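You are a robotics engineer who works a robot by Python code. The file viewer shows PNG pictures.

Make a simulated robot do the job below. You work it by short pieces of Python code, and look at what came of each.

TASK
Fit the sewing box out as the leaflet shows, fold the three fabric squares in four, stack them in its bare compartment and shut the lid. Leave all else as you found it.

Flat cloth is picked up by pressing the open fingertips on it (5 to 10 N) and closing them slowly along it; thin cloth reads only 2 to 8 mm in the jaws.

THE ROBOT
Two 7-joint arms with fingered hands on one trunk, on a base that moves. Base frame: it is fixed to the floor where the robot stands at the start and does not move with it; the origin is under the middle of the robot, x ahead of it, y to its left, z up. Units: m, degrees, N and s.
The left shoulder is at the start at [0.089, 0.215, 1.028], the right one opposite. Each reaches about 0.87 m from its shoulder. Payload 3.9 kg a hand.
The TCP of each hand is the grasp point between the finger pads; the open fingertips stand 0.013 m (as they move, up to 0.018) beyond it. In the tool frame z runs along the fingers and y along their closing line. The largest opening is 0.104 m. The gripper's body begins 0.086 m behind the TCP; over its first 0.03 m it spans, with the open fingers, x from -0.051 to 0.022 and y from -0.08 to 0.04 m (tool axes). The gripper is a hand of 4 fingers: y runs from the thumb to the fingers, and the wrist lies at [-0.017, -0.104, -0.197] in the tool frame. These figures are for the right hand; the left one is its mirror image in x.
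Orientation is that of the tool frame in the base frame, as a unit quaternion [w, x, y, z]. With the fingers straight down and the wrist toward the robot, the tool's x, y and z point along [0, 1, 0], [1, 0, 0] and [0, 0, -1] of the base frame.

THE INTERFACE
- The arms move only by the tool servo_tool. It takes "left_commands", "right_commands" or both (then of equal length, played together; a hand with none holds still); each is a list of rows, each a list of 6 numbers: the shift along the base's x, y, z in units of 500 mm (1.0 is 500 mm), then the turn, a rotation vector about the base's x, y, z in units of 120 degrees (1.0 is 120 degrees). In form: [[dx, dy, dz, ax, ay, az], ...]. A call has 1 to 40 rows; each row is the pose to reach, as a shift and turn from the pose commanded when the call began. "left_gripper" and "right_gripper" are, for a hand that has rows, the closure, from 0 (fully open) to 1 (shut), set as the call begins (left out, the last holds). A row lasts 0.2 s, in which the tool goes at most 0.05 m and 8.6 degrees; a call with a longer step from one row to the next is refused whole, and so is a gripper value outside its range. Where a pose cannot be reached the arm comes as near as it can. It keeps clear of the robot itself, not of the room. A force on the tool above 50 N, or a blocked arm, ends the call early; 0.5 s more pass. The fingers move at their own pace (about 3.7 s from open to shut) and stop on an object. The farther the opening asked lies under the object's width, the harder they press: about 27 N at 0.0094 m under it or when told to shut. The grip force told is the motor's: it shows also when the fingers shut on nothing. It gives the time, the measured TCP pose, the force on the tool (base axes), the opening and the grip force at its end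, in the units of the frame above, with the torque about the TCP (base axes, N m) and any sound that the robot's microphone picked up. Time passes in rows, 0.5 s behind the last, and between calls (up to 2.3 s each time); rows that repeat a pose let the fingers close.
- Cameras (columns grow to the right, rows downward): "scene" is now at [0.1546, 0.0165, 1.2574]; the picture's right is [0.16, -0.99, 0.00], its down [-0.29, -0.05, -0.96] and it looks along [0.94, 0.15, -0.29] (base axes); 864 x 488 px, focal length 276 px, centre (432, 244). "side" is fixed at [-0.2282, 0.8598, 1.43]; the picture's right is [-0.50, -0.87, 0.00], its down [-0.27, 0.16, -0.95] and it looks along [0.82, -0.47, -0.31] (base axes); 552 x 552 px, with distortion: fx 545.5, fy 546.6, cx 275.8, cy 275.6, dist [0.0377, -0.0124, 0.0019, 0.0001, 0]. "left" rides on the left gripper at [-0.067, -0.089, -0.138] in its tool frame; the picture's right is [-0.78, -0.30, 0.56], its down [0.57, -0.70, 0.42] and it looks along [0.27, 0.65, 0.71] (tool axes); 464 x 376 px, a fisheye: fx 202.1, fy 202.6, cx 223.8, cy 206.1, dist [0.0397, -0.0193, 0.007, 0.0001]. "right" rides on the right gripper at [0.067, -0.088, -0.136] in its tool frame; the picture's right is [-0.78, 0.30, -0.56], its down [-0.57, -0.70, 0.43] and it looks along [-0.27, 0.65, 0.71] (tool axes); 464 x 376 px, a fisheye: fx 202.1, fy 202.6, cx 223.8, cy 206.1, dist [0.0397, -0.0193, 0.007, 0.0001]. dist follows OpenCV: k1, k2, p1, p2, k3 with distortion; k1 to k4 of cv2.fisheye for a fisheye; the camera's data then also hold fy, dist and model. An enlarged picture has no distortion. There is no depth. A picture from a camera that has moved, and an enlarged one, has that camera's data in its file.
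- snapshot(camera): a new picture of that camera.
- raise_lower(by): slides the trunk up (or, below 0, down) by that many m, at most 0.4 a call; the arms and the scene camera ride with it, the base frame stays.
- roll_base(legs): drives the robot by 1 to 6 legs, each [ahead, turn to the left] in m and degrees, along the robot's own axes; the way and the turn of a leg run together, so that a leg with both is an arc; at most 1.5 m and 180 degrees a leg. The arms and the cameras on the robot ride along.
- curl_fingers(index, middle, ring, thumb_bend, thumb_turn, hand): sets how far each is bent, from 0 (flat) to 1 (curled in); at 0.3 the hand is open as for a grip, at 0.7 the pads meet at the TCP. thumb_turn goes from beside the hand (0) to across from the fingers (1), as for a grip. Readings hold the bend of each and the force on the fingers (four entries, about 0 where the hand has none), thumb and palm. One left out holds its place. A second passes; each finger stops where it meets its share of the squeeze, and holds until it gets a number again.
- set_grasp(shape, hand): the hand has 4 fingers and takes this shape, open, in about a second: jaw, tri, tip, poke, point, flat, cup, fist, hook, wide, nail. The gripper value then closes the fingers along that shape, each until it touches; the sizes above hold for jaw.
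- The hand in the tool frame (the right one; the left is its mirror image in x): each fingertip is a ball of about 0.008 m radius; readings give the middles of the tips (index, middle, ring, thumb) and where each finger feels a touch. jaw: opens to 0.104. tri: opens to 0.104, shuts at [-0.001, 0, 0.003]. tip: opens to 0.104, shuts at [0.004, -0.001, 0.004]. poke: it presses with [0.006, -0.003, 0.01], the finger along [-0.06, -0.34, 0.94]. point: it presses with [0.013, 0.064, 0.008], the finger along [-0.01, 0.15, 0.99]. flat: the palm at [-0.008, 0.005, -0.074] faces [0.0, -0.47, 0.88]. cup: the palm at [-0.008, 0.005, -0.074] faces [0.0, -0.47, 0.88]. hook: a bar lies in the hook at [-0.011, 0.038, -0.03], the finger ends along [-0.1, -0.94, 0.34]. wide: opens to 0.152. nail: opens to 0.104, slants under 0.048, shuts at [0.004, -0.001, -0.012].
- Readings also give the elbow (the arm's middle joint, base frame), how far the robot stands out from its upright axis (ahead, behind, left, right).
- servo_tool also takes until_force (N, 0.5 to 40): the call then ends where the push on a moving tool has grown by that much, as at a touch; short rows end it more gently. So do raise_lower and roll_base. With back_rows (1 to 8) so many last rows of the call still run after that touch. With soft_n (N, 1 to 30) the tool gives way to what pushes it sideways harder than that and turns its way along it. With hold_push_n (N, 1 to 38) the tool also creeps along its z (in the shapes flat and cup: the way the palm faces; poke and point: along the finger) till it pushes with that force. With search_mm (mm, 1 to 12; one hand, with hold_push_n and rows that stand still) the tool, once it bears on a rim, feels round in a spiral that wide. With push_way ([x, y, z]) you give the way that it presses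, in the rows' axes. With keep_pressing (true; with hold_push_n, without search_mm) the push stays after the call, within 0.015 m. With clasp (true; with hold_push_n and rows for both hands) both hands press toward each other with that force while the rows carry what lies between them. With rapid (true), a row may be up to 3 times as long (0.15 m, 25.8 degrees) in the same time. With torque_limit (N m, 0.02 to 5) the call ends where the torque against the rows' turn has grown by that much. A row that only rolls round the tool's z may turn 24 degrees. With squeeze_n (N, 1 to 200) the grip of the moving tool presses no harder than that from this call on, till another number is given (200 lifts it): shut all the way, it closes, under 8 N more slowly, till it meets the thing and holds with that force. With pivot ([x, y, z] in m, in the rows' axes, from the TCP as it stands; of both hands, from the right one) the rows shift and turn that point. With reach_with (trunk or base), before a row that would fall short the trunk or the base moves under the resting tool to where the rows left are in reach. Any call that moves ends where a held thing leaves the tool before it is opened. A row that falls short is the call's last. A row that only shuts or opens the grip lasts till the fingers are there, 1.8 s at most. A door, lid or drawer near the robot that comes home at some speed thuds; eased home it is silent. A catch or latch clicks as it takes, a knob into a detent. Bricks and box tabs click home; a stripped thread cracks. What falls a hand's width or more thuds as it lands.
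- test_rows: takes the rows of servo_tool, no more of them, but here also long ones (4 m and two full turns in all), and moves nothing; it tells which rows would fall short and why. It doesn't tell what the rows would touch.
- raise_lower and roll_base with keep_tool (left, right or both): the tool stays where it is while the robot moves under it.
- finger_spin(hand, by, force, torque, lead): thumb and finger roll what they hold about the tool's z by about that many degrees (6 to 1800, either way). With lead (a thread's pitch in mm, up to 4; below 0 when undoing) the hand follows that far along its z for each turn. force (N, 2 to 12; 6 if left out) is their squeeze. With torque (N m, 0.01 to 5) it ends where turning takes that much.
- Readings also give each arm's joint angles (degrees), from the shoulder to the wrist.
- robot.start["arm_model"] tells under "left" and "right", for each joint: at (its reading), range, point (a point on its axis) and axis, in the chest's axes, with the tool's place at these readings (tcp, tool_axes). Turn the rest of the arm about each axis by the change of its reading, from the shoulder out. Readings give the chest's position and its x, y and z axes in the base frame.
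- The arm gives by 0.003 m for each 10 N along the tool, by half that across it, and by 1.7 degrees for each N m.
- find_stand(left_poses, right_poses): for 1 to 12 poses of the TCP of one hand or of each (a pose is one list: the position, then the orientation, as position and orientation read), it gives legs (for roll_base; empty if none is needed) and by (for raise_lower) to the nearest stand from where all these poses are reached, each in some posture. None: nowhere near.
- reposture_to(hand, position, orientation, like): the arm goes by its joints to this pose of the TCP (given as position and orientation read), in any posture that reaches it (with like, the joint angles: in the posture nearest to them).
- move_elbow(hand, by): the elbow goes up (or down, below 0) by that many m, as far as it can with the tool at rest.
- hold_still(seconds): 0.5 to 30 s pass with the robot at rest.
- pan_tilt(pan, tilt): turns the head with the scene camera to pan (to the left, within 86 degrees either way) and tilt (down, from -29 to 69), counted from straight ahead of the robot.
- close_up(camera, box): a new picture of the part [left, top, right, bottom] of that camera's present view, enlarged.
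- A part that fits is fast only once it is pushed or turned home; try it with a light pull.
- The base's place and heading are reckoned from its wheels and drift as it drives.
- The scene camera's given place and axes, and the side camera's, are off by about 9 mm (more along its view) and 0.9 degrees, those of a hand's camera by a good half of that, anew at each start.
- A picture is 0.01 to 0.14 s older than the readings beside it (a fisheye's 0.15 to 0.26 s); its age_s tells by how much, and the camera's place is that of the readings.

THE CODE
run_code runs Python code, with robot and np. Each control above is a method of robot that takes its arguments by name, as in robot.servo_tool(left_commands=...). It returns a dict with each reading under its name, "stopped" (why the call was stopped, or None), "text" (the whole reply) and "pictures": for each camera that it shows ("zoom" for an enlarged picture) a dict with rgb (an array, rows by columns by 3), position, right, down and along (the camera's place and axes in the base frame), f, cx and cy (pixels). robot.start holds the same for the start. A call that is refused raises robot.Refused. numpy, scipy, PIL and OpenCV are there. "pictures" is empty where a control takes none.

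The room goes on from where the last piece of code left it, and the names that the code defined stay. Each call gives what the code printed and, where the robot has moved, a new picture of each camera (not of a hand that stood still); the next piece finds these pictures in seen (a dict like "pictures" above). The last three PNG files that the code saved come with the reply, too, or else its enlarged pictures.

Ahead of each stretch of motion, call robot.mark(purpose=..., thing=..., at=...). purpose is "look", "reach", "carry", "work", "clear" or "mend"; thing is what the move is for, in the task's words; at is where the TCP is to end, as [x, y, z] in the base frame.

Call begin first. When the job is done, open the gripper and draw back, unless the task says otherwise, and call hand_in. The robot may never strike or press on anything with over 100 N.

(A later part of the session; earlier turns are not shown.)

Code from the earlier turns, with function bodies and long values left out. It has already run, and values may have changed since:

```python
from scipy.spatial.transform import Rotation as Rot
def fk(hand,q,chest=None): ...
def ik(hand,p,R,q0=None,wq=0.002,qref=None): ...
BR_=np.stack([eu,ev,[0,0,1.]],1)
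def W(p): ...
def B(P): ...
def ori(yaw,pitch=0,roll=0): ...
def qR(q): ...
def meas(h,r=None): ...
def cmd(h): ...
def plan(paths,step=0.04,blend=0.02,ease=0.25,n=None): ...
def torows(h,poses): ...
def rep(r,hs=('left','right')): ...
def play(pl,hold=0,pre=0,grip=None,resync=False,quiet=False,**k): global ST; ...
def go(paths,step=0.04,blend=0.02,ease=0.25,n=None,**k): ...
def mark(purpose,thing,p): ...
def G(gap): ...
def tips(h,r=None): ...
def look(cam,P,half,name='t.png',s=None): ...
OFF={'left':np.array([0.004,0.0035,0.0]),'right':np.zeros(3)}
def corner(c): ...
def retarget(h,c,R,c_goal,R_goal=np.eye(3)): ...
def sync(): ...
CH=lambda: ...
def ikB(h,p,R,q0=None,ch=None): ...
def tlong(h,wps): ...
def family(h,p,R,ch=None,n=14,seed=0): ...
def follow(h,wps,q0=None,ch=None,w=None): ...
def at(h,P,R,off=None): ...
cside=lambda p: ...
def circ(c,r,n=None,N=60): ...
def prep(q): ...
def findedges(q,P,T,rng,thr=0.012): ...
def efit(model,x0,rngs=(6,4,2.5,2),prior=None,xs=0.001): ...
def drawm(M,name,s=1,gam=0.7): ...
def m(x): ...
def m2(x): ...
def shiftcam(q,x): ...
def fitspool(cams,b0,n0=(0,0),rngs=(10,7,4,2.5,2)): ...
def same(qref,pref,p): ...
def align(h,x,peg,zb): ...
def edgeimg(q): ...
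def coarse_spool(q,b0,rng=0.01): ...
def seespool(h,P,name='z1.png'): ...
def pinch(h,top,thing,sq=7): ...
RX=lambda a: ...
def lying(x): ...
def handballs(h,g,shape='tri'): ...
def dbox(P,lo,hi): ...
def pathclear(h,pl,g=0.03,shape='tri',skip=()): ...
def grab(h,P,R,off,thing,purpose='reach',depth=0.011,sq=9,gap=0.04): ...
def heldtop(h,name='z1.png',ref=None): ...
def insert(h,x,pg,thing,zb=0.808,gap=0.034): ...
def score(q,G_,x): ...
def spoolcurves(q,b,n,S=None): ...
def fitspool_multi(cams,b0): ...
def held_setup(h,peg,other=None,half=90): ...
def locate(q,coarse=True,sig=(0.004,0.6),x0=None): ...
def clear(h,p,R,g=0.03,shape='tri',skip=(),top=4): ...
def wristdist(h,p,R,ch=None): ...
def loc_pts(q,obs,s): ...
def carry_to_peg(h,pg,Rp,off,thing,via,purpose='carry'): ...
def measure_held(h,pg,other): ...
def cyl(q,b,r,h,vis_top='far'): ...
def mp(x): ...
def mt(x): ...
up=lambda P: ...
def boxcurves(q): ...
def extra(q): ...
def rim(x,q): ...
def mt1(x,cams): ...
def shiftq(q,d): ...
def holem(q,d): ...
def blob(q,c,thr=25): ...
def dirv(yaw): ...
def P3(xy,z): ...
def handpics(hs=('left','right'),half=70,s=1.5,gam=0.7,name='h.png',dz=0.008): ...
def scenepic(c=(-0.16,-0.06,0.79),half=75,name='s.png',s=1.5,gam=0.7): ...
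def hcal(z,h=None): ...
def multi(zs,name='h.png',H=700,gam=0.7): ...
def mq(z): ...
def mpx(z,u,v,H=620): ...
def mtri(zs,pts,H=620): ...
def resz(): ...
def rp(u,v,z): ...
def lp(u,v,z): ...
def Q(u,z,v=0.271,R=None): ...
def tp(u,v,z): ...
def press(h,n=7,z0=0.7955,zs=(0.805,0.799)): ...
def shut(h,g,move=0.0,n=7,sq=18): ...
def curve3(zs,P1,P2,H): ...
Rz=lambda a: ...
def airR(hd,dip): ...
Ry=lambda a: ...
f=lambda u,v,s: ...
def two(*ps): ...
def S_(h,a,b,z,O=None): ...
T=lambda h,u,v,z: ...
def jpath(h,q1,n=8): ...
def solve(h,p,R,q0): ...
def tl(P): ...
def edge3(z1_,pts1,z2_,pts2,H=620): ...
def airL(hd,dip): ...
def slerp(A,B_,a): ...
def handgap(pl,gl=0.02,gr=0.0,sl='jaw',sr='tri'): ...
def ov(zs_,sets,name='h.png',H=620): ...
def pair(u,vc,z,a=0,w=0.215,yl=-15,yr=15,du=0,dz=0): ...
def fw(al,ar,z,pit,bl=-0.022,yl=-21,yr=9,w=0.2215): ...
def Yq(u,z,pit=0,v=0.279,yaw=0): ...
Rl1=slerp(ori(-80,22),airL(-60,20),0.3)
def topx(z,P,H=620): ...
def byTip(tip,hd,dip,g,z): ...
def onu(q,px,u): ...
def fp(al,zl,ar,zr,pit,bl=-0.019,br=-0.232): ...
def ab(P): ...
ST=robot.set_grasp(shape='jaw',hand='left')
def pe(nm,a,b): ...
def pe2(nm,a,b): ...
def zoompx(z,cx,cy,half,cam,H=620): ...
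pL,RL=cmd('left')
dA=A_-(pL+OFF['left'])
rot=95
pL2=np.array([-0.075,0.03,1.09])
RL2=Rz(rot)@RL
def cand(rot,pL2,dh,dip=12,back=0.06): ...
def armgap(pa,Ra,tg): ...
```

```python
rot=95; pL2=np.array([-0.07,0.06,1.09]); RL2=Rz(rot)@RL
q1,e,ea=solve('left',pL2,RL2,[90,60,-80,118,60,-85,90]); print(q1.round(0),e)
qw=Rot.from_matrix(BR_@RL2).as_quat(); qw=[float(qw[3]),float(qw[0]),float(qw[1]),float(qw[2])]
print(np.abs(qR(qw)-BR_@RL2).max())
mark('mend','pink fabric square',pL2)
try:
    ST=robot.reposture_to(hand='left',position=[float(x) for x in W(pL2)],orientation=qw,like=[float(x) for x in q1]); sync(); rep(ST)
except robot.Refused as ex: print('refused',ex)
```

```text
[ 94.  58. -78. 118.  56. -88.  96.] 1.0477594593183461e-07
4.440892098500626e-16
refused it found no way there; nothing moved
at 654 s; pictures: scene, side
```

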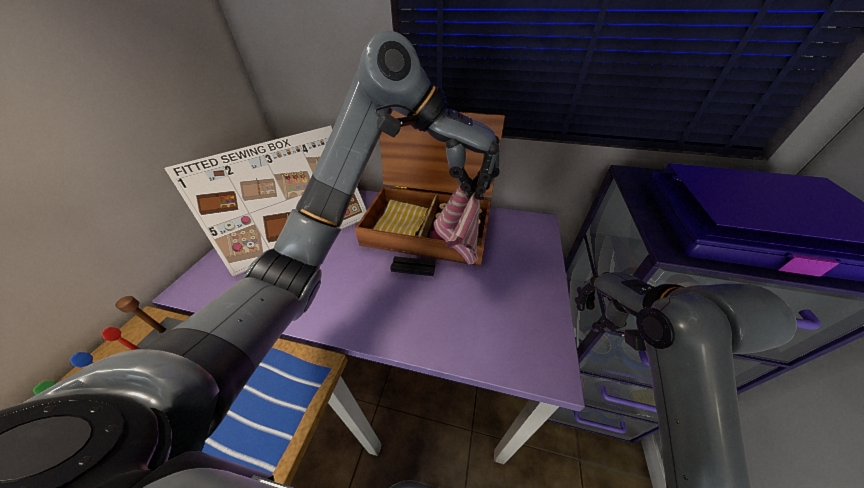

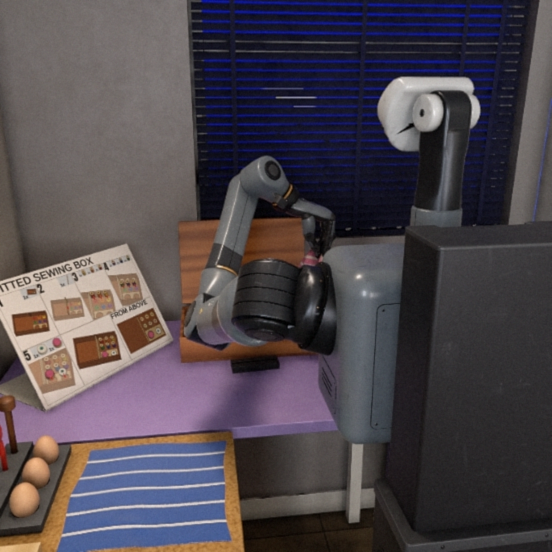

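```python
from scipy.optimize import minimize
ch=CH(); Rc=BR_.T@np.array(ST['chest axes']).T; q0=np.array(ST['left_joint angles']); rg=np.array(robot.start['arm_model']['left']['range'])
def fkB(q,h='left'):
    F=fk(h,q); return Rc@F[0]+ch,Rc@F[1],np.array(F[2])@Rc.T+ch
p0=fkB(q0)[0]
def seg(qa,qb,n=6): return [fkB(qa+a*(qb-qa)) for a in np.linspace(0,1,n+1)[1:]]
def cost(x):
    qm=x[:7]; S=seg(q0,qm)+seg(qm,q1); tgt=[p0+(pL2-p0)*a for a in np.linspace(0,1,len(S)+1)[1:]]
    c=sum(np.sum((s[0]-t)**2) for s,t in zip(S,tgt))*100+sum(max(0,1.02-s[0][2])**2 for s in S)*2000+sum((1+s[1][2,2])**2 for s in S)*1.0
    return c+((qm[5]+5)/10)**2
best=None
for x0 in ([90,60,-90,100,-20,0,110],[110,70,-120,100,0,0,80],[60,50,-50,110,-30,0,120]):
    o=minimize(cost,np.array(x0,float),bounds=[(a+8,b-8) for a,b in rg],method='L-BFGS-B',options=dict(eps=0.05,maxiter=80)); print(round(o.fun,2),o.x.round(0))
    if best is None or o.fun<best.fun: best=o
qm=best.x; jpath('left',qm,6)
for s in seg(qm,q1): print(s[0].round(3),s[1][:,2].round(2),s[2][3].round(2))
```

```text
3.0 [ 13.  69. -31. 126. -40.  -5.  89.]
3.0 [ 13.  69. -31. 126. -40.  -5.  89.]
3.0 [ 13.  69. -31. 126. -39.  -5.  89.]
[-0.125  0.03   1.099] z [ 0.03 -0.17 -0.98] elbow [-0.34  0.29  1.03] {'front': (267, 16), 'rwall': (267, 16)}
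[-0.12   0.023  1.102] z [ 0.22 -0.34 -0.91] elbow [-0.37  0.33  1.02] {'front': (262, 0), 'rwall': (265, 0)}
[-0.125  0.017  1.107] z [ 0.36 -0.49 -0.8 ] elbow [-0.4   0.37  1.01] {'front': (266, 0), 'rwall': (267, 0)}
[-0.134  0.016  1.111] z [ 0.46 -0.58 -0.67] elbow [-0.43  0.4   1.01] {'front': (270, 0), 'rwall': (271, 0)}
[-0.139  0.024  1.108] z [ 0.55 -0.61 -0.57] elbow [-0.47  0.43  1.01] {'front': (268, 0), 'rwall': (270, 0)}
[-0.137  0.044  1.089] z [ 0.64 -0.56 -0.53] elbow [-0.5   0.46  1.03] {'front': (252, 0), 'rwall': (256, 0)}
[-0.136  0.08   1.046] z [ 0.69 -0.42 -0.58] elbow [-0.53  0.48  1.05] {'front': (219, 0), 'rwall': (234, 0)}
[-0.091  0.07   1.088] [ 0.68 -0.45 -0.57] [-0.49  0.46  1.06]
[-0.056  0.058  1.108] [ 0.64 -0.45 -0.62] [-0.44  0.45  1.08]
[-0.034  0.045  1.108] [ 0.56 -0.41 -0.72] [-0.4   0.43  1.11]
[-0.03   0.036  1.099] [ 0.45 -0.31 -0.84] [-0.37  0.41  1.15]
[-0.043  0.04   1.089] [ 0.32 -0.16 -0.93] [-0.36  0.39  1.2 ]
[-0.07  0.06  1.09] [ 0.17  0.04 -0.98] [-0.35  0.36  1.25]
at 654 s; pictures: none, as the robot has not moved
```

```python
def repo(h,q):
    p,R,_=fkB(np.array(q),h); w=Rot.from_matrix(BR_@R).as_quat()
    return robot.reposture_to(hand=h,position=[float(x) for x in W(p)],orientation=[float(w[3]),float(w[0]),float(w[1]),float(w[2])],like=[float(x) for x in q])
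mark('mend','pink fabric square',pL2)
try:
    ST=repo('left',qm); sync(); rep(ST,('left',))
    if not ST['stopped']:
        ST=repo('left',q1); sync(); rep(ST,('left',))
except robot.Refused as ex: print('refused',ex)
```

```text
t 657.4 stopped None chest [-0.6695 -0.0108  1.1527]
  left p [-0.1361  0.0796  1.0461] yaw -60.8 z [ 0.695 -0.418 -0.585] off [0. 0. 0.] F [-0.1 -0.9  0.2] gap 0.0 grip 18.3 ff [0.0, 0.0, 0.0, 0.1, 0.0, 0.1] 
    q [13.6, 69.6, -31.2, 126.5, -39.2, -5.8, 88.6] elbow [-0.53  0.48  1.05]
t 661.0 stopped None chest [-0.6693 -0.0109  1.1532]
  left p [-0.07    0.06    1.0902] yaw 15.1 z [ 0.169  0.045 -0.985] off [0. 0. 0.] F [-0.1 -0.4 -0.2] gap 0.0 grip 18.2 ff [0.1, 0.2, 0.0, 0.0, 0.1, 0.0] 
    q [93.9, 57.7, -77.6, 118.0, 56.0, -88.8, 96.0] elbow [-0.35  0.36  1.25]
at 661 s; pictures: scene, left, side
```

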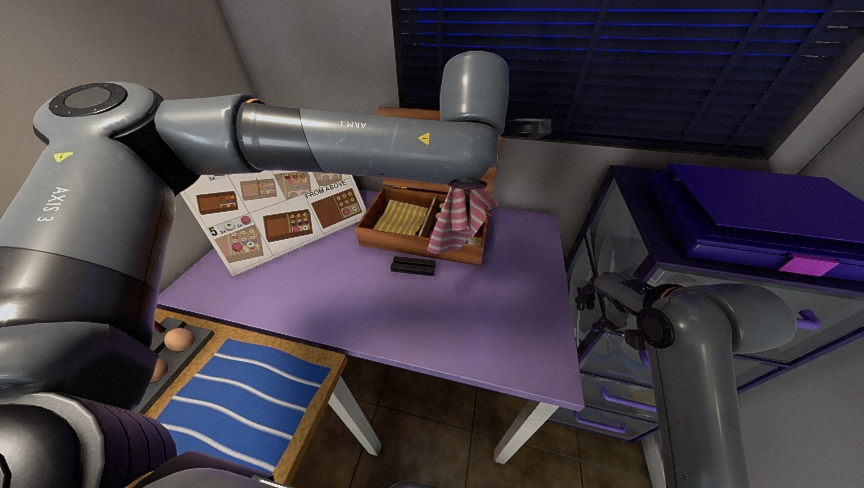

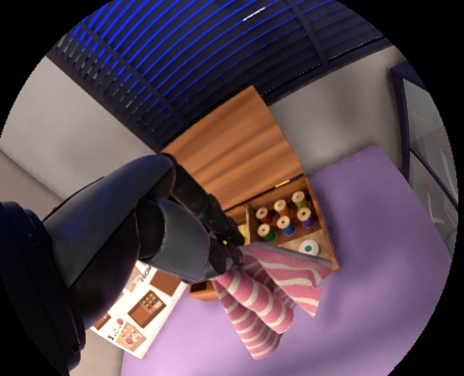

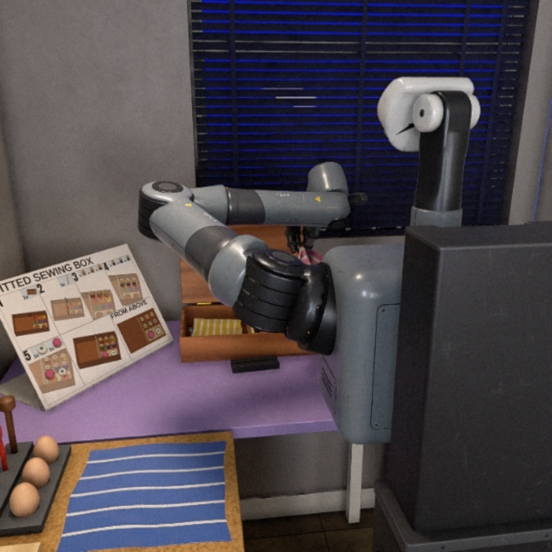

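```python
c=meas('left')[0]+[0,-0.02,-0.10]
zs=[look('scene',c,55),look('left',c,70),look('right',c,80)]
multi(zs,'h.png',620,0.55)
```

```text
at 662 s; pictures: h.png
```

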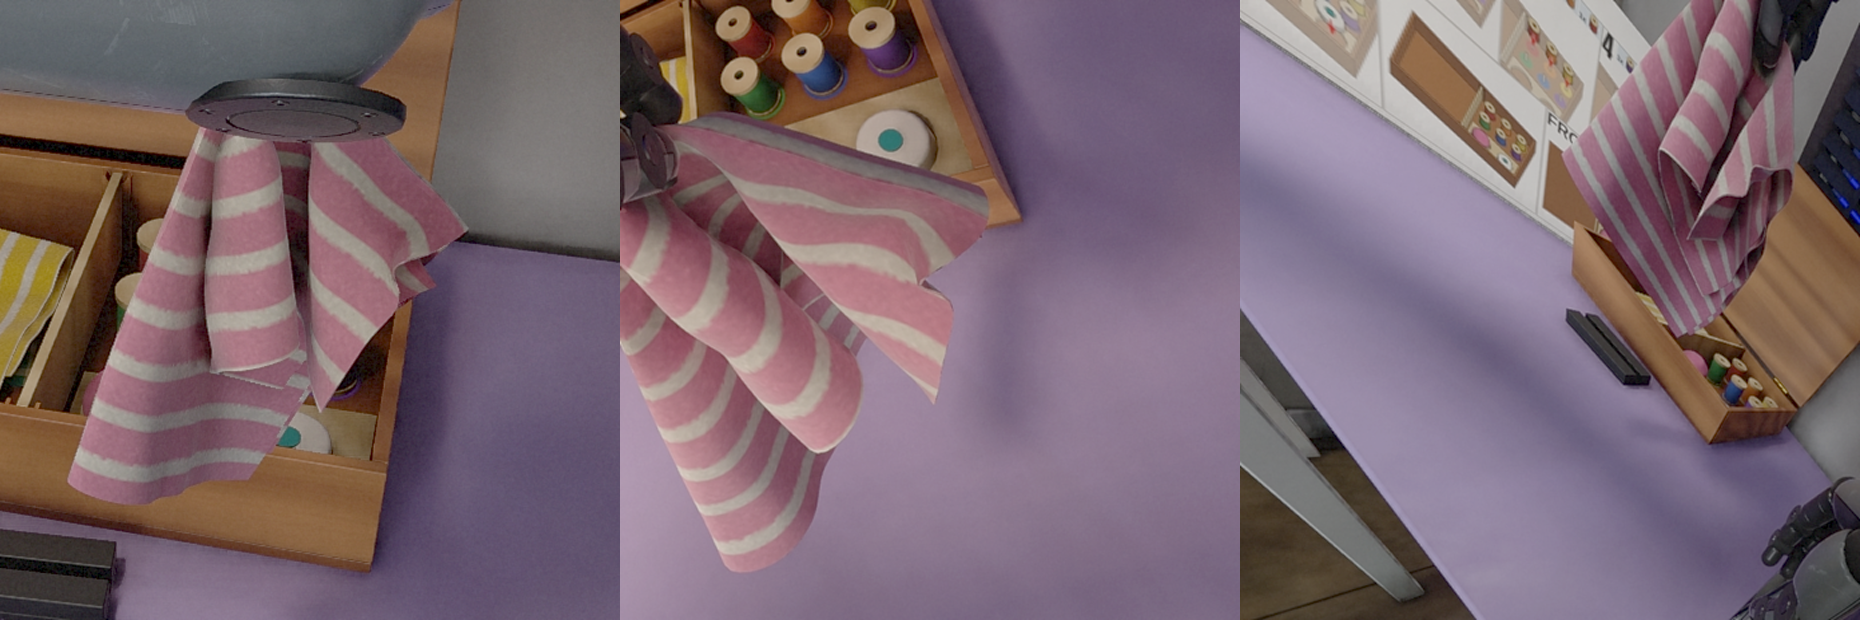

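```python
A_,e=mtri(zs,[(321,412),(935,403),(1691,240)]); print('A',A_,e)
z3=[look('scene',A_+[0.01,0,0.015],22),look('left',A_+[0.01,0,0.015],28),look('right',A_+[0.01,0,0.015],28)]
multi(z3,'h.png',620,0.5)
```

```text
A [-0.1202  0.0262  0.9878] [3.5 1.3 4.2]
at 662 s; pictures: h.png
```

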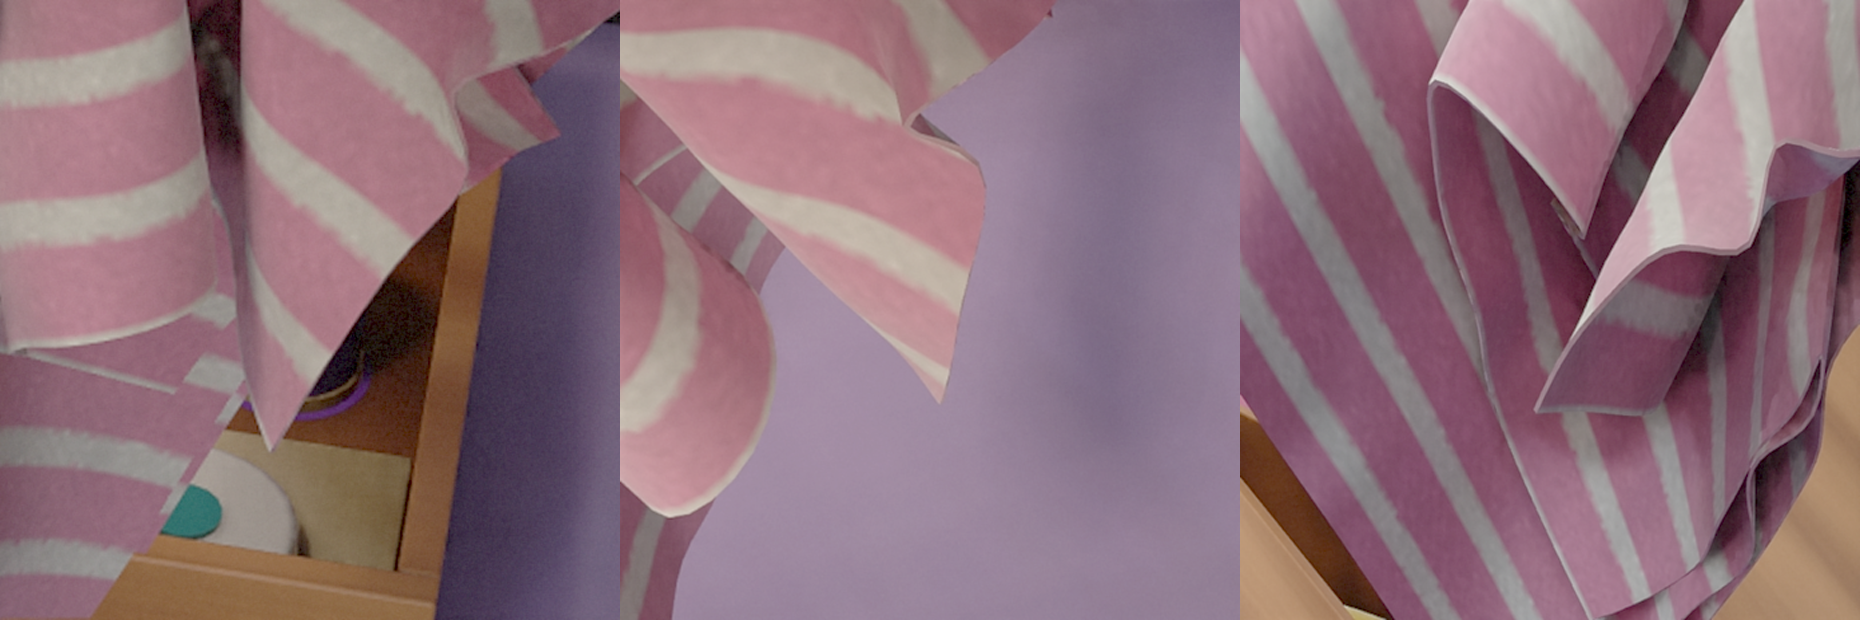

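```python
A_,e=mtri(z3,[(272,450),(941,403),(1537,410)]); print('A',A_,e)
print('A s+r',mtri(z3,[(272,450),None,(1537,410)]),'A l+r',mtri(z3,[None,(941,403),(1537,410)]))
print('s1',mtri(z3,[(323,372),(949,375),(1590,312)]))
print('s2',mtri(z3,[(400,260),(966,290),(1668,248)]))
print('s3',mtri(z3,[(465,165),(915,135),(1758,215)]))
print('end edge',[(P.round(4).tolist(),round(float(e)*1000,1)) for P,e in edge3(z3[2],[(1560,411),(1600,412),(1645,412)],z3[0],[(272,450),(255,415),(245,380),(238,320),(228,230),(212,185)])])
print('lobe tip',mtri(z3,[(0,345),(665,517),(1433,82)]),mtri(z3,[(215,300),(770,390),(1585,235)]))
```

```text
A [-0.1208  0.0267  0.9874] [2.6 0.8 2.9]
A s+r (array([-0.1193,  0.0275,  0.9869]), array([2.6, 2.6])) A l+r (array([-0.1209,  0.0249,  0.9892]), array([1.4, 1.4]))
s1 (array([-0.1214,  0.0207,  1.0051]), array([3.5, 0.5, 3.5]))
s2 (array([-0.1163,  0.0128,  1.0212]), array([2.5, 0.6, 2.7]))
s3 (array([-0.1051,  0.0081,  1.033 ]), array([3.9, 2.3, 3.8]))
end edge [([-0.1039, 0.0356, 0.9887], 0.0), ([-0.0908, 0.0389, 0.992], 0.1), ([-0.0743, 0.0442, 0.9955], 0.8)]
lobe tip (array([-0.1321,  0.0598,  1.0098]), array([7.2, 5. , 5.5])) (array([-0.119 ,  0.0363,  1.0125]), array([3.5, 4.4, 7.4]))
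at 662 s; pictures: none, as the robot has not moved
```

```python
A_=np.array([-0.1205,0.0265,0.988]); Ra=airR(30,8)
tg=np.array([-0.104,0.0275,1.002])-OFF['right']; pre=tg-0.048*Ra[:,2]
pa={'right':[((cmd('right')[0]+pre)/2+[0.015,-0.02,0],slerp(cmd('right')[1],Ra,0.55)),(pre,Ra)]}
pl=plan(pa,step=0.035); t={'left':[cmd('left')]*(len(pl['right'])+1),'right':pl['right']+[(tg,Ra)]}
r=robot.test_rows(right_commands=torows('right',t['right'])); print(len(pl['right']),wristdist('right',pre,Ra),min(handgap(t,0,0.024,'jaw','tri')),r['text'].split('\n')[0])
if r['text'].startswith('every'):
    mark('mend','pink fabric square',tg); r=play(pl,grip={'right':G(0.022)},hold=1)
```

```text
23 0.3280889610684382 (0.069, 0.099) every row is in reach
t 667.4 stopped None chest [-0.6692 -0.0107  1.1529]
  right p [-0.1468  0.0072  1.009 ] yaw -60.0 z [ 0.857  0.495 -0.143] off [ 0.4 -0.3 -0.2] F [-1.2  2.5  1.1] gap 0.0211 grip 0.1 ff [0.0, 0.0, 0.1, 0.1, 0.1, 0.0] 
    q [-6.4, -3.7, -47.0, 114.3, -73.0, -56.9, 142.4] elbow [-0.61 -0.19  0.86]
  >> right joints allow a turn about the tool's z of: [0.0, -280.0]
at 667 s; pictures: scene, right, side
```

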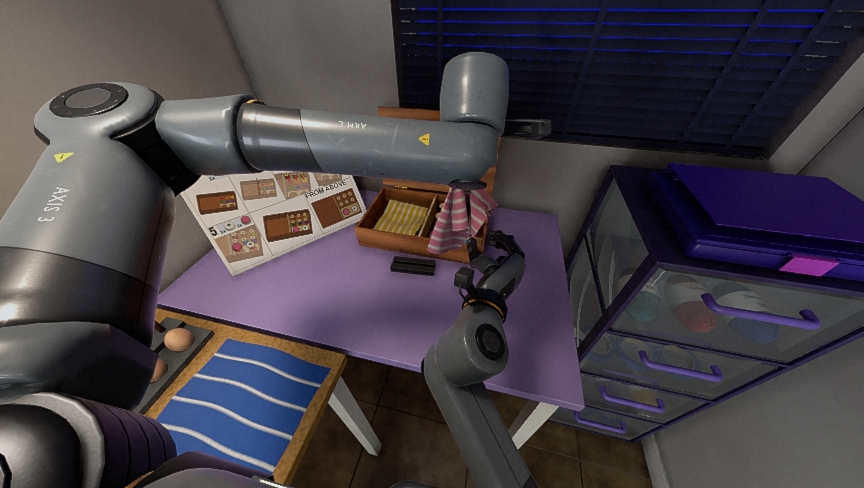

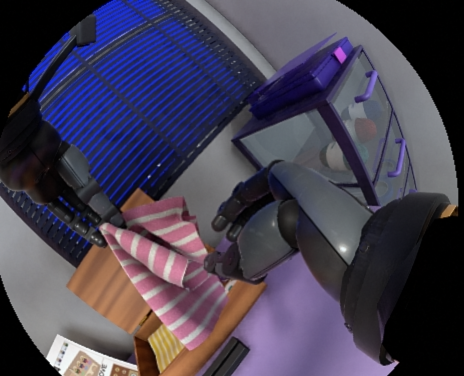

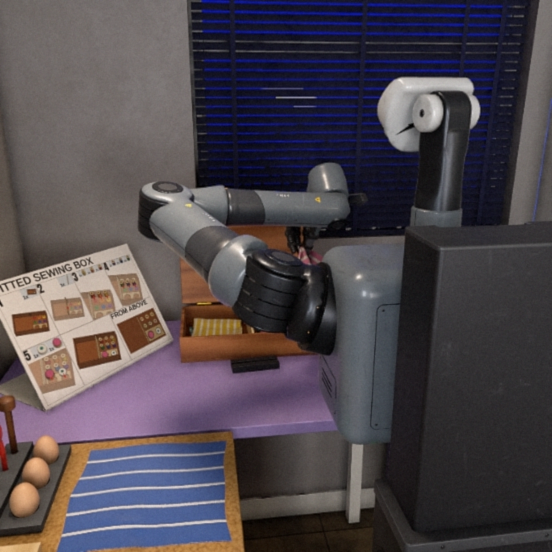

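```python
c=np.array([-0.125,0.025,1.002])
z3=[look('scene',c,22),look('left',c,35),look('right',c,50)]
multi(z3,'h.png',620,0.5); print(tips('right').round(4))
```

```text
[[-0.1328 -0.0065  1.016 ]
 [-0.1344 -0.0082  0.9978]
 [-0.2002 -0.0156  0.9871]
 [-0.1545  0.0263  1.0085]]
at 667 s; pictures: h.png
```

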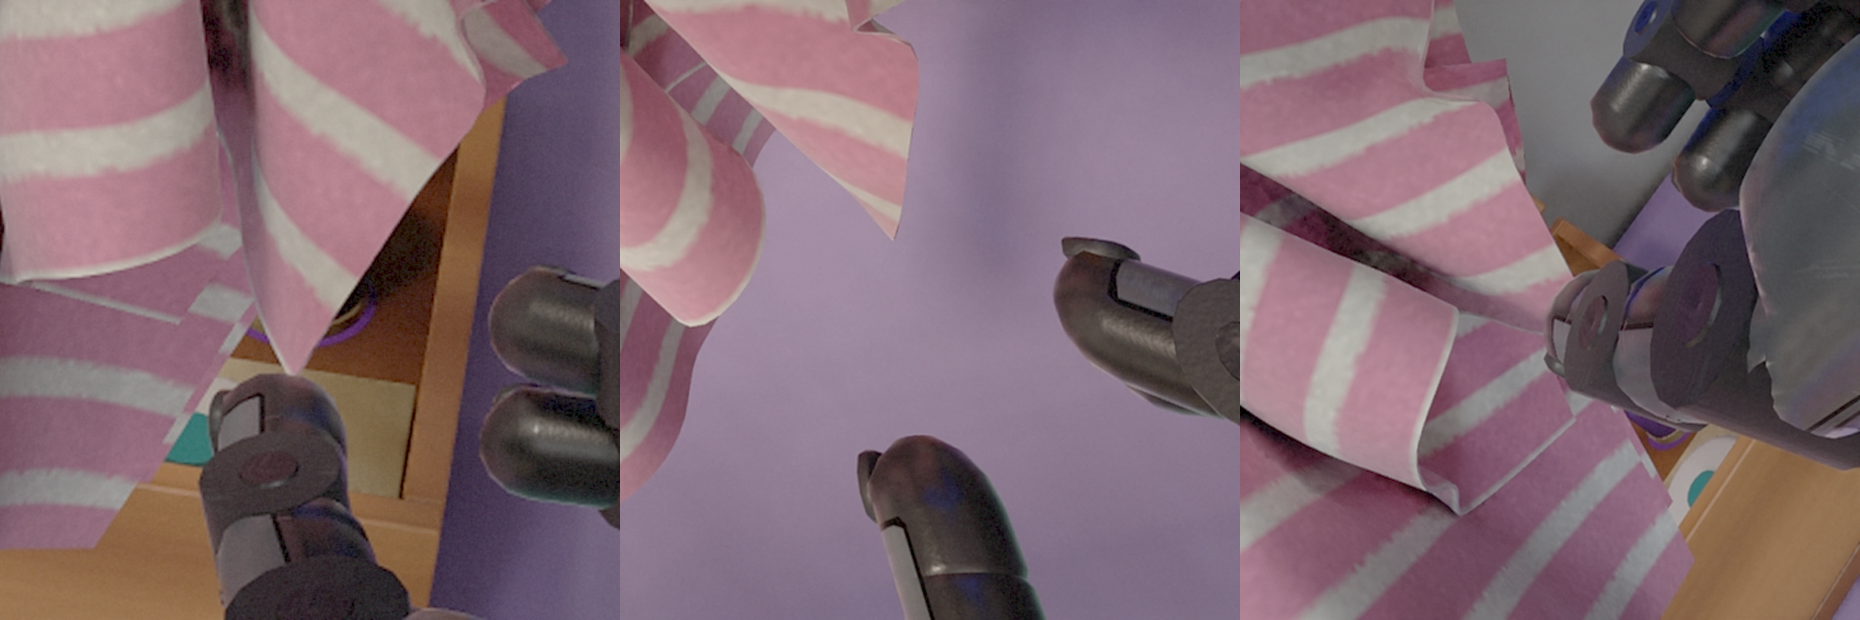

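```python
pr,Rr=meas('right')
o={}
for nm,a in [('A',[(294,374),(894,240),None]),('s1',[(350,294),(901,212),(1562,262)]),('s2',[(422,183),(911,137),(1515,165)]),('s3',[(483,95),(856,30),(1450,97)]),('thumb',[(287,425),(930,490),(1590,318)]),('idx',[(545,322),(1105,305),(1635,112)]),('mid',[(535,445),None,(1712,175)])]:
    P,e=mtri(z3,a); o[nm]=P; print(nm,P,e,tl(P))
print(np.array(ST['right_fingertips']))
print('lobe hem',[(tl(P).tolist(),round(float(e)*1000,1)) for P,e in edge3(z3[2],[(1420,470),(1430,420),(1447,360),(1457,312)],z3[1],[(690,325),(730,300),(755,255),(766,205),(750,165)])])
print('lobe hem s',[(tl(P).tolist(),round(float(e)*1000,1)) for P,e in edge3(z3[2],[(1420,470),(1430,420),(1447,360),(1457,312)],z3[0],[(5,283),(80,275),(160,255),(215,228),(222,205)])])
print('end edge',[(tl(P).tolist(),round(float(e)*1000,1)) for P,e in edge3(z3[2],[(1545,332),(1500,322),(1460,310)],z3[0],[(294,374),(270,345),(255,300),(243,230),(228,160)])])
```

```text
A [-0.1205  0.0251  0.9853] [1.3 1.3] [-0.0189 -0.0025  0.0348]
s1 [-0.1199  0.0199  1.0034] [1.3 2.5 2.9] [-0.0013  0.0024  0.0302]
s2 [-0.1134  0.0118  1.0199] [1.8 2.5 2.5] [0.0152 0.0128 0.0293]
s3 [-0.1034  0.0087  1.0332] [5.8 2.4 3.9] [0.0293 0.0205 0.0345]
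thumb [-0.1539  0.0247  1.0094] [2.3 2.1 3.1] [ 0.0008 -0.0188  0.0025]
idx [-0.135  -0.0065  1.0167] [1.7 1.1 1.9] [0.008  0.0177 0.0023]
mid [-0.1468 -0.0058  1.0043] [2.1 2.1] [-0.0056  0.0112 -0.0058]
[[ 0.0076  0.0188  0.0042]
 [-0.0108  0.0194  0.0046]
 [-0.0299 -0.0072 -0.0539]
 [ 0.     -0.0205  0.0029]]
lobe hem [([0.0052, -0.0379, 0.0366], 4.3), ([0.0099, -0.0339, 0.033], 1.7), ([0.0135, -0.0269, 0.0296], 0.0), ([0.0155, -0.0191, 0.0293], 0.0)]
lobe hem s [([0.0095, -0.0434, 0.0314], 0.0), ([0.0136, -0.0382, 0.0246], 0.1), ([0.0161, -0.0301, 0.0215], 0.0), ([0.0175, -0.0218, 0.023], 0.0)]
end edge [([-0.0071, -0.0062, 0.0457], 0.0), ([-0.0032, -0.0024, 0.0608], 0.0), ([0.0075, -0.007, 0.0543], 0.5)]
at 667 s; pictures: none, as the robot has not moved
```

```python
p,R=cmd('right')
w1=p+R@np.array([-0.002,0.005,0.02]); w2=p+R@np.array([0.0,0.005,0.045]); w3=p+R@np.array([0.002,0.002,0.046])
mark('mend','pink fabric square',w3)
r=go({'right':[(w1,R),(w2,R)]},step=0.012,blend=0.006,quiet=True); print(r['stopped'])
c=w2+OFF['right']
z3=[look('scene',c,22),look('left',c,35),look('right',c,50)]
multi(z3,'h.png',620,0.5)
```

```text
None
at 670 s; pictures: scene, right, side, h.png
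```

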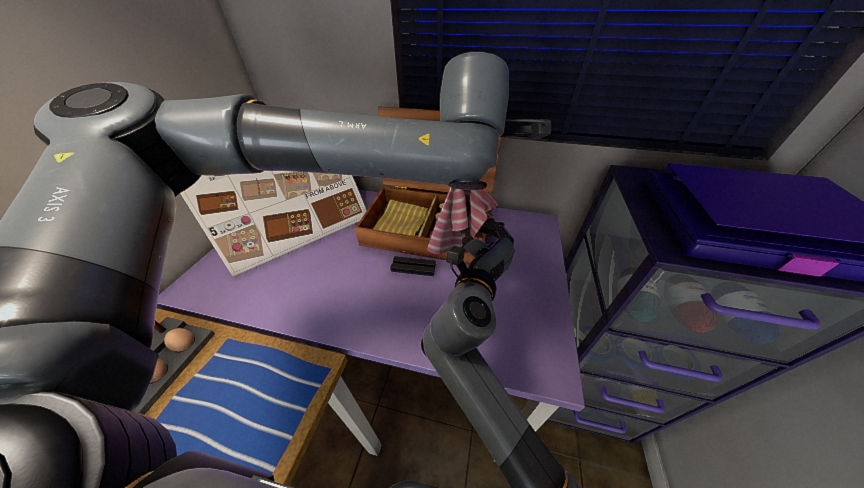

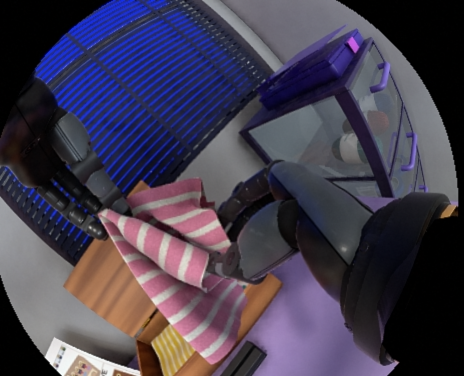

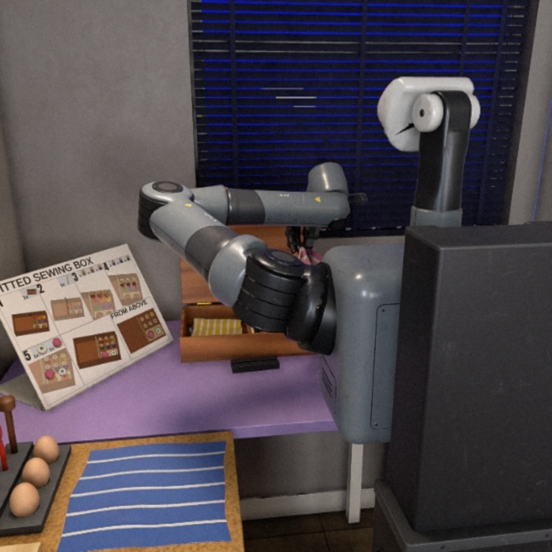

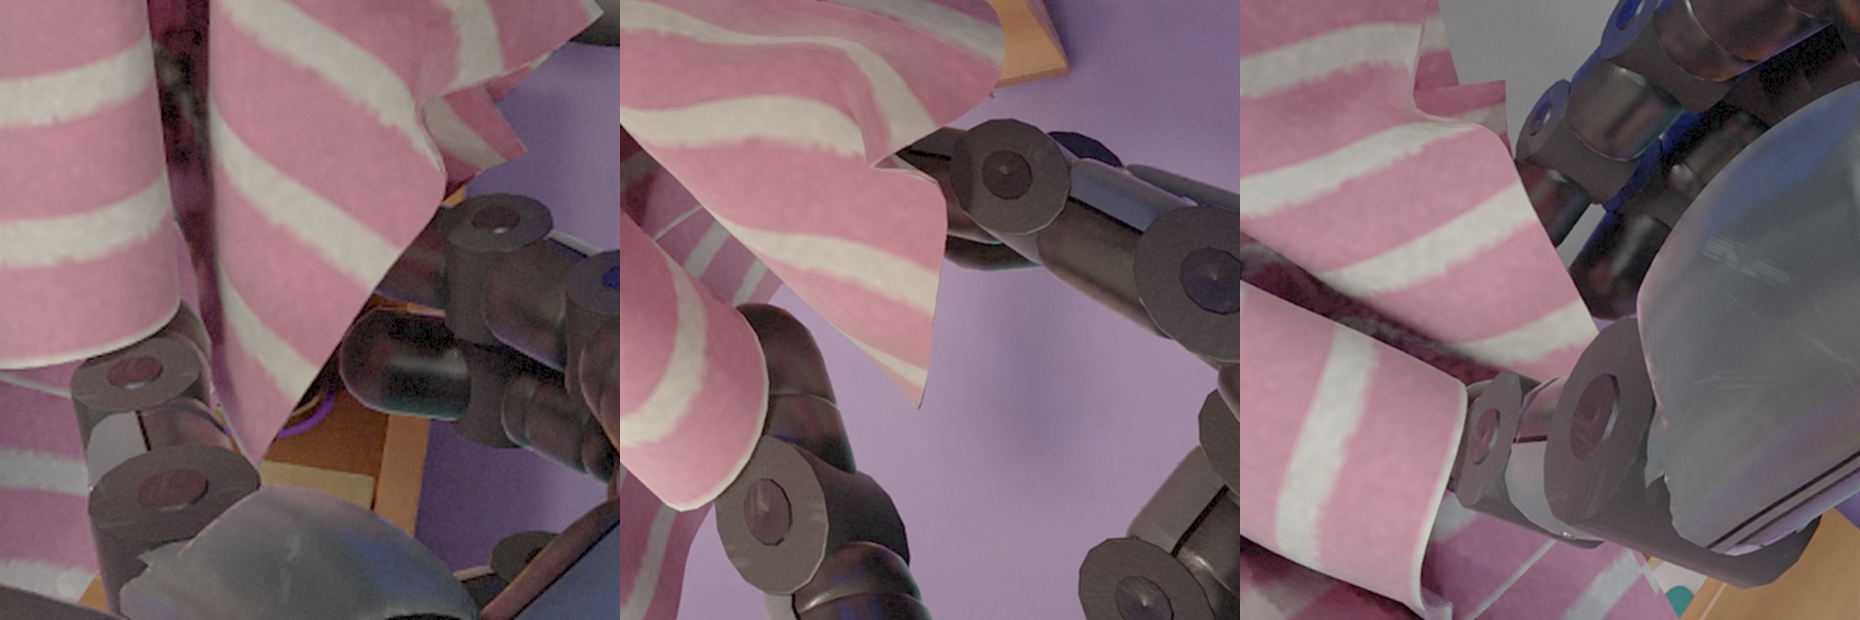

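```python
r=play({'right':[(w2+(w3-w2)*a,R) for a in (0.3,0.6,1,1,1,1)]},grip={'right':1},squeeze_n=18)
c=w3+OFF['right']
z3=[look('scene',c,22),look('left',c,35),look('right',c,50)]
multi(z3,'h.png',620,0.5)
```

```text
t 671.3 stopped None chest [-0.6694 -0.0107  1.1534]
  right p [-0.1064  0.0281  1.0046] yaw -59.8 z [ 0.855  0.497 -0.146] off [ 0.1 -0.5 -0.2] F [ 6.5 -5.1 -0.7] gap 0.0 grip 18.1 ff [0.0, 0.1, 0.0, 0.0, 0.0, 0.1] 
    q [9.4, 2.3, -47.9, 106.3, -63.9, -65.9, 149.1] elbow [-0.53 -0.22  0.87]
  >> left_mean force: [-0.5, -0.26, -0.18]
  >> right_mean force: [-0.26, 2.94, 1.19]
  >> right joints allow a turn about the tool's z of: [10.0, -260.0]
at 672 s; pictures: scene, right, side, h.png
```

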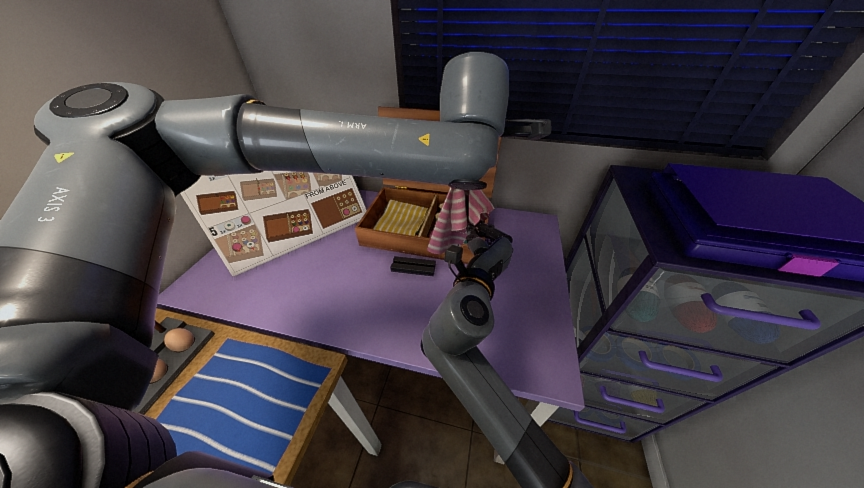

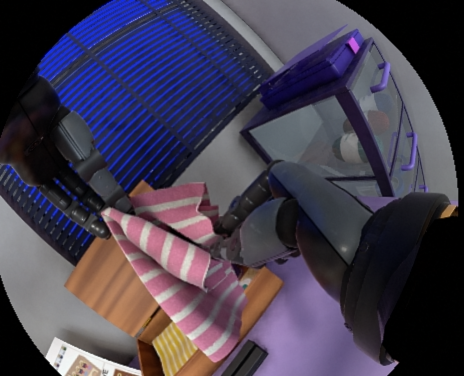

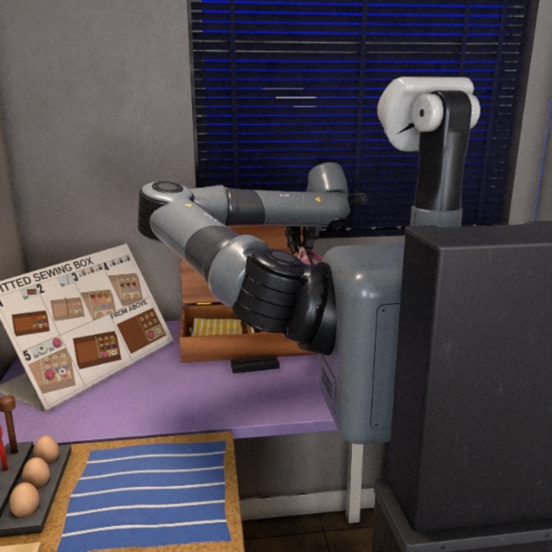

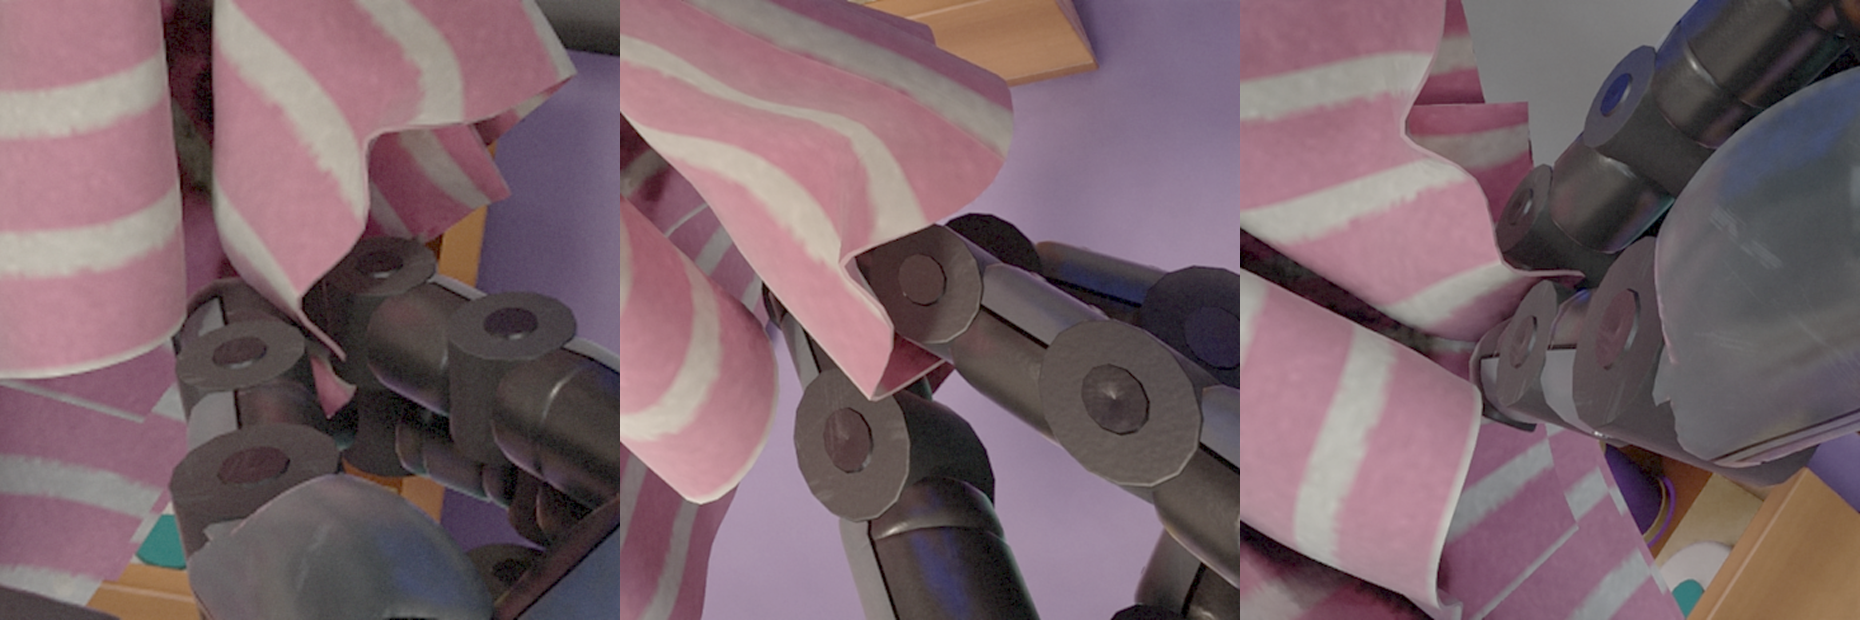

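```python
pR,RR=cmd('right'); pL,RL=cmd('left'); Rup=ori(30,4); pUp=np.array([-0.125,-0.09,1.145])
pa={'right':[(pR+[0,-0.01,0.025],slerp(RR,Rup,0.08)),(np.array([-0.115,-0.04,1.08]),slerp(RR,Rup,0.5)),(pUp,Rup)],
    'left':[(pL+[0,0.008,0.02],slerp(RL,Rl1,0.1)),(np.array([-0.085,0.13,1.09]),slerp(RL,Rl1,0.55)),(np.array([-0.115,0.135,1.03]),Rl1)]}
pl=plan(pa,step=0.035); hg=handgap(pl,0.03,0,'jaw','tri'); print(len(pl['left']),min(hg),[x[1] for x in hg[:8]])
r=robot.test_rows(**{h+'_commands':torows(h,P) for h,P in pl.items()}); print(r['text'].split('\n')[0]); follow('right',pa['right'])
```

```text
24 (0.058, 0.097) [0.098, 0.098, 0.097, 0.098, 0.102, 0.105, 0.111, 0.12]
every row is in reach
    [-0.11  0.03  1.01] [  9.   3. -48. 107. -63. -66. 148.] 0.0 elbow [-0.53 -0.22  0.87]
    [-0.11  0.01  1.03] [ 12.   7. -46. 116. -51. -65. 130.] 0.0 elbow [-0.51 -0.24  0.87]
    [-0.11 -0.01  1.05] [ 17.  18. -41. 128. -27. -69. 105.] 0.0 elbow [-0.48 -0.3   0.89]
    [-0.11 -0.04  1.08] [ 25.  29. -32. 135.   1. -75.  85.] 0.0 elbow [-0.44 -0.35  0.93]
    [-0.12 -0.06  1.1 ] [ 35.  37. -24. 135.  27. -83.  67.] 0.0 elbow [-0.4  -0.37  0.98]
    [-0.12 -0.07  1.12] [ 46.  41. -20. 130.  48. -92.  50.] 0.0 elbow [-0.37 -0.38  1.03]
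    [-0.12 -0.09  1.14] [  55.   43.  -20.  124.   59. -100.   38.] 0.0 elbow [-0.35 -0.38  1.07]
    [-0.12 -0.09  1.14] [  56.   44.  -20.  122.   61. -101.   35.] 0.0 elbow [-0.34 -0.38  1.08]
at 672 s; pictures: scene, side
```

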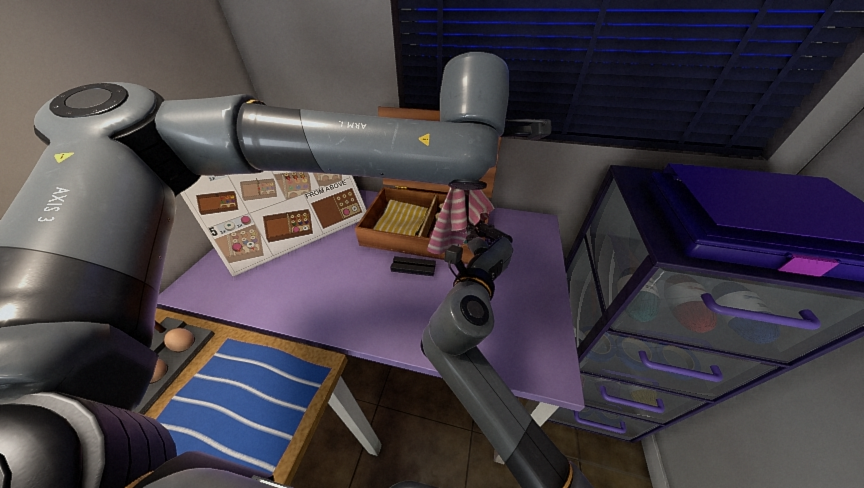

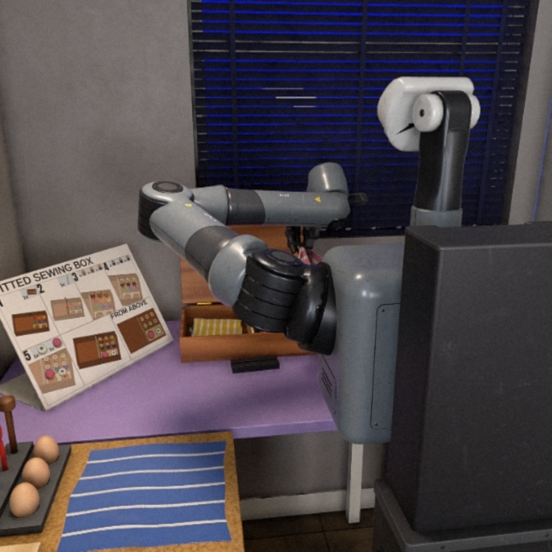

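```python
mark('mend','pink fabric square',pUp)
r=play(pl,pre=1,hold=3,grip={'left':G(0.036)})
```

```text
t 678.5 stopped None chest [-0.6693 -0.0106  1.1536]
  right p [-0.1246 -0.0905  1.1452] yaw 29.9 z [ 0.059  0.037 -0.998] off [ 0.4 -0.5  0.2] F [-0.6  0.1  0.4] gap 0.0 grip 18.1 ff [0.0, 0.0, 0.0, 0.0, 0.1, 0.1] 
    q [58.4, 50.0, -23.3, 122.9, 65.7, -95.9, 37.6] elbow [-0.35 -0.4   1.1 ]
  left p [-0.1148  0.1354  1.0295] yaw -44.4 z [ 0.045 -0.621 -0.782] off [ 0.2  0.4 -0.5] F [-0.1 -0.6  0. ] gap 0.0348 grip 0.1 ff [0.1, 0.1, 0.0, 0.1, 0.0, 0.0] 
    q [48.0, 85.8, -44.4, 112.5, 146.9, -32.6, -36.9] elbow [-0.49  0.48  1.17]
  >> left_mean force: [-0.31, -0.44, -0.01]
  >> right_mean force: [-0.33, 0.32, 0.42]
  >> left joints allow a turn about the tool's z of: [170.0, -10.0]
  >> right joints allow a turn about the tool's z of: [160.0, -190.0]
at 679 s; pictures: scene, right, left, side
```

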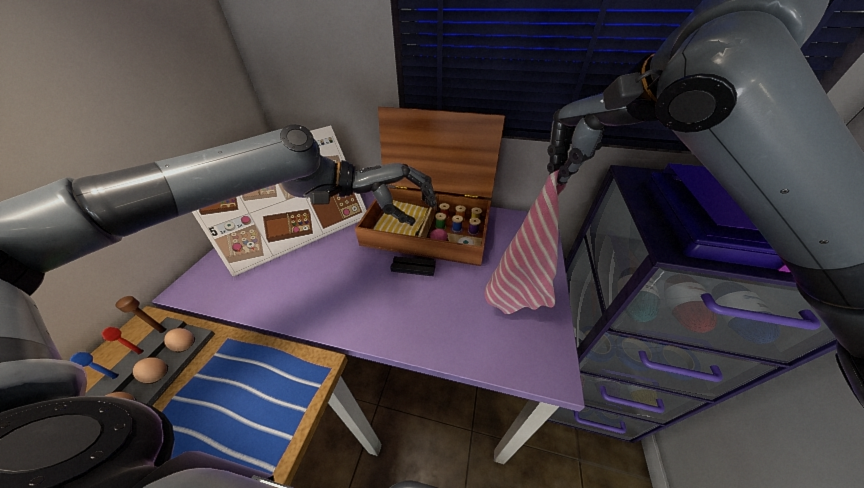

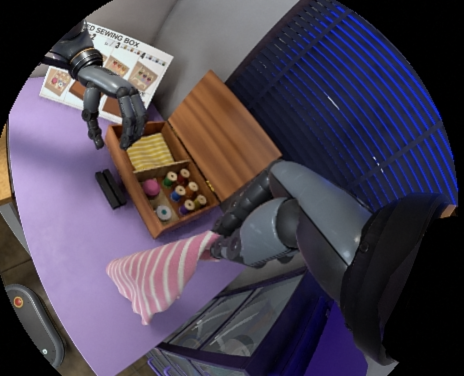

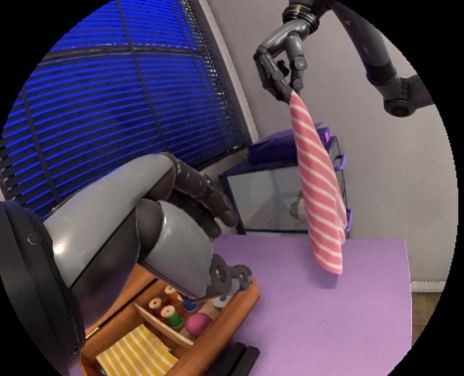

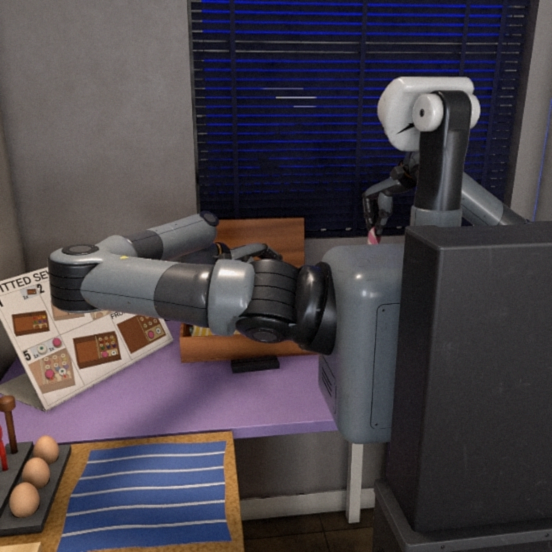

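```python
c=meas('right')[0]+[0,0.01,-0.16]
zs=[look('scene',c,90),look('left',c,95),look('right',c,90)]
multi(zs,'h.png',620,0.55)
```

```text
at 679 s; pictures: h.png
```

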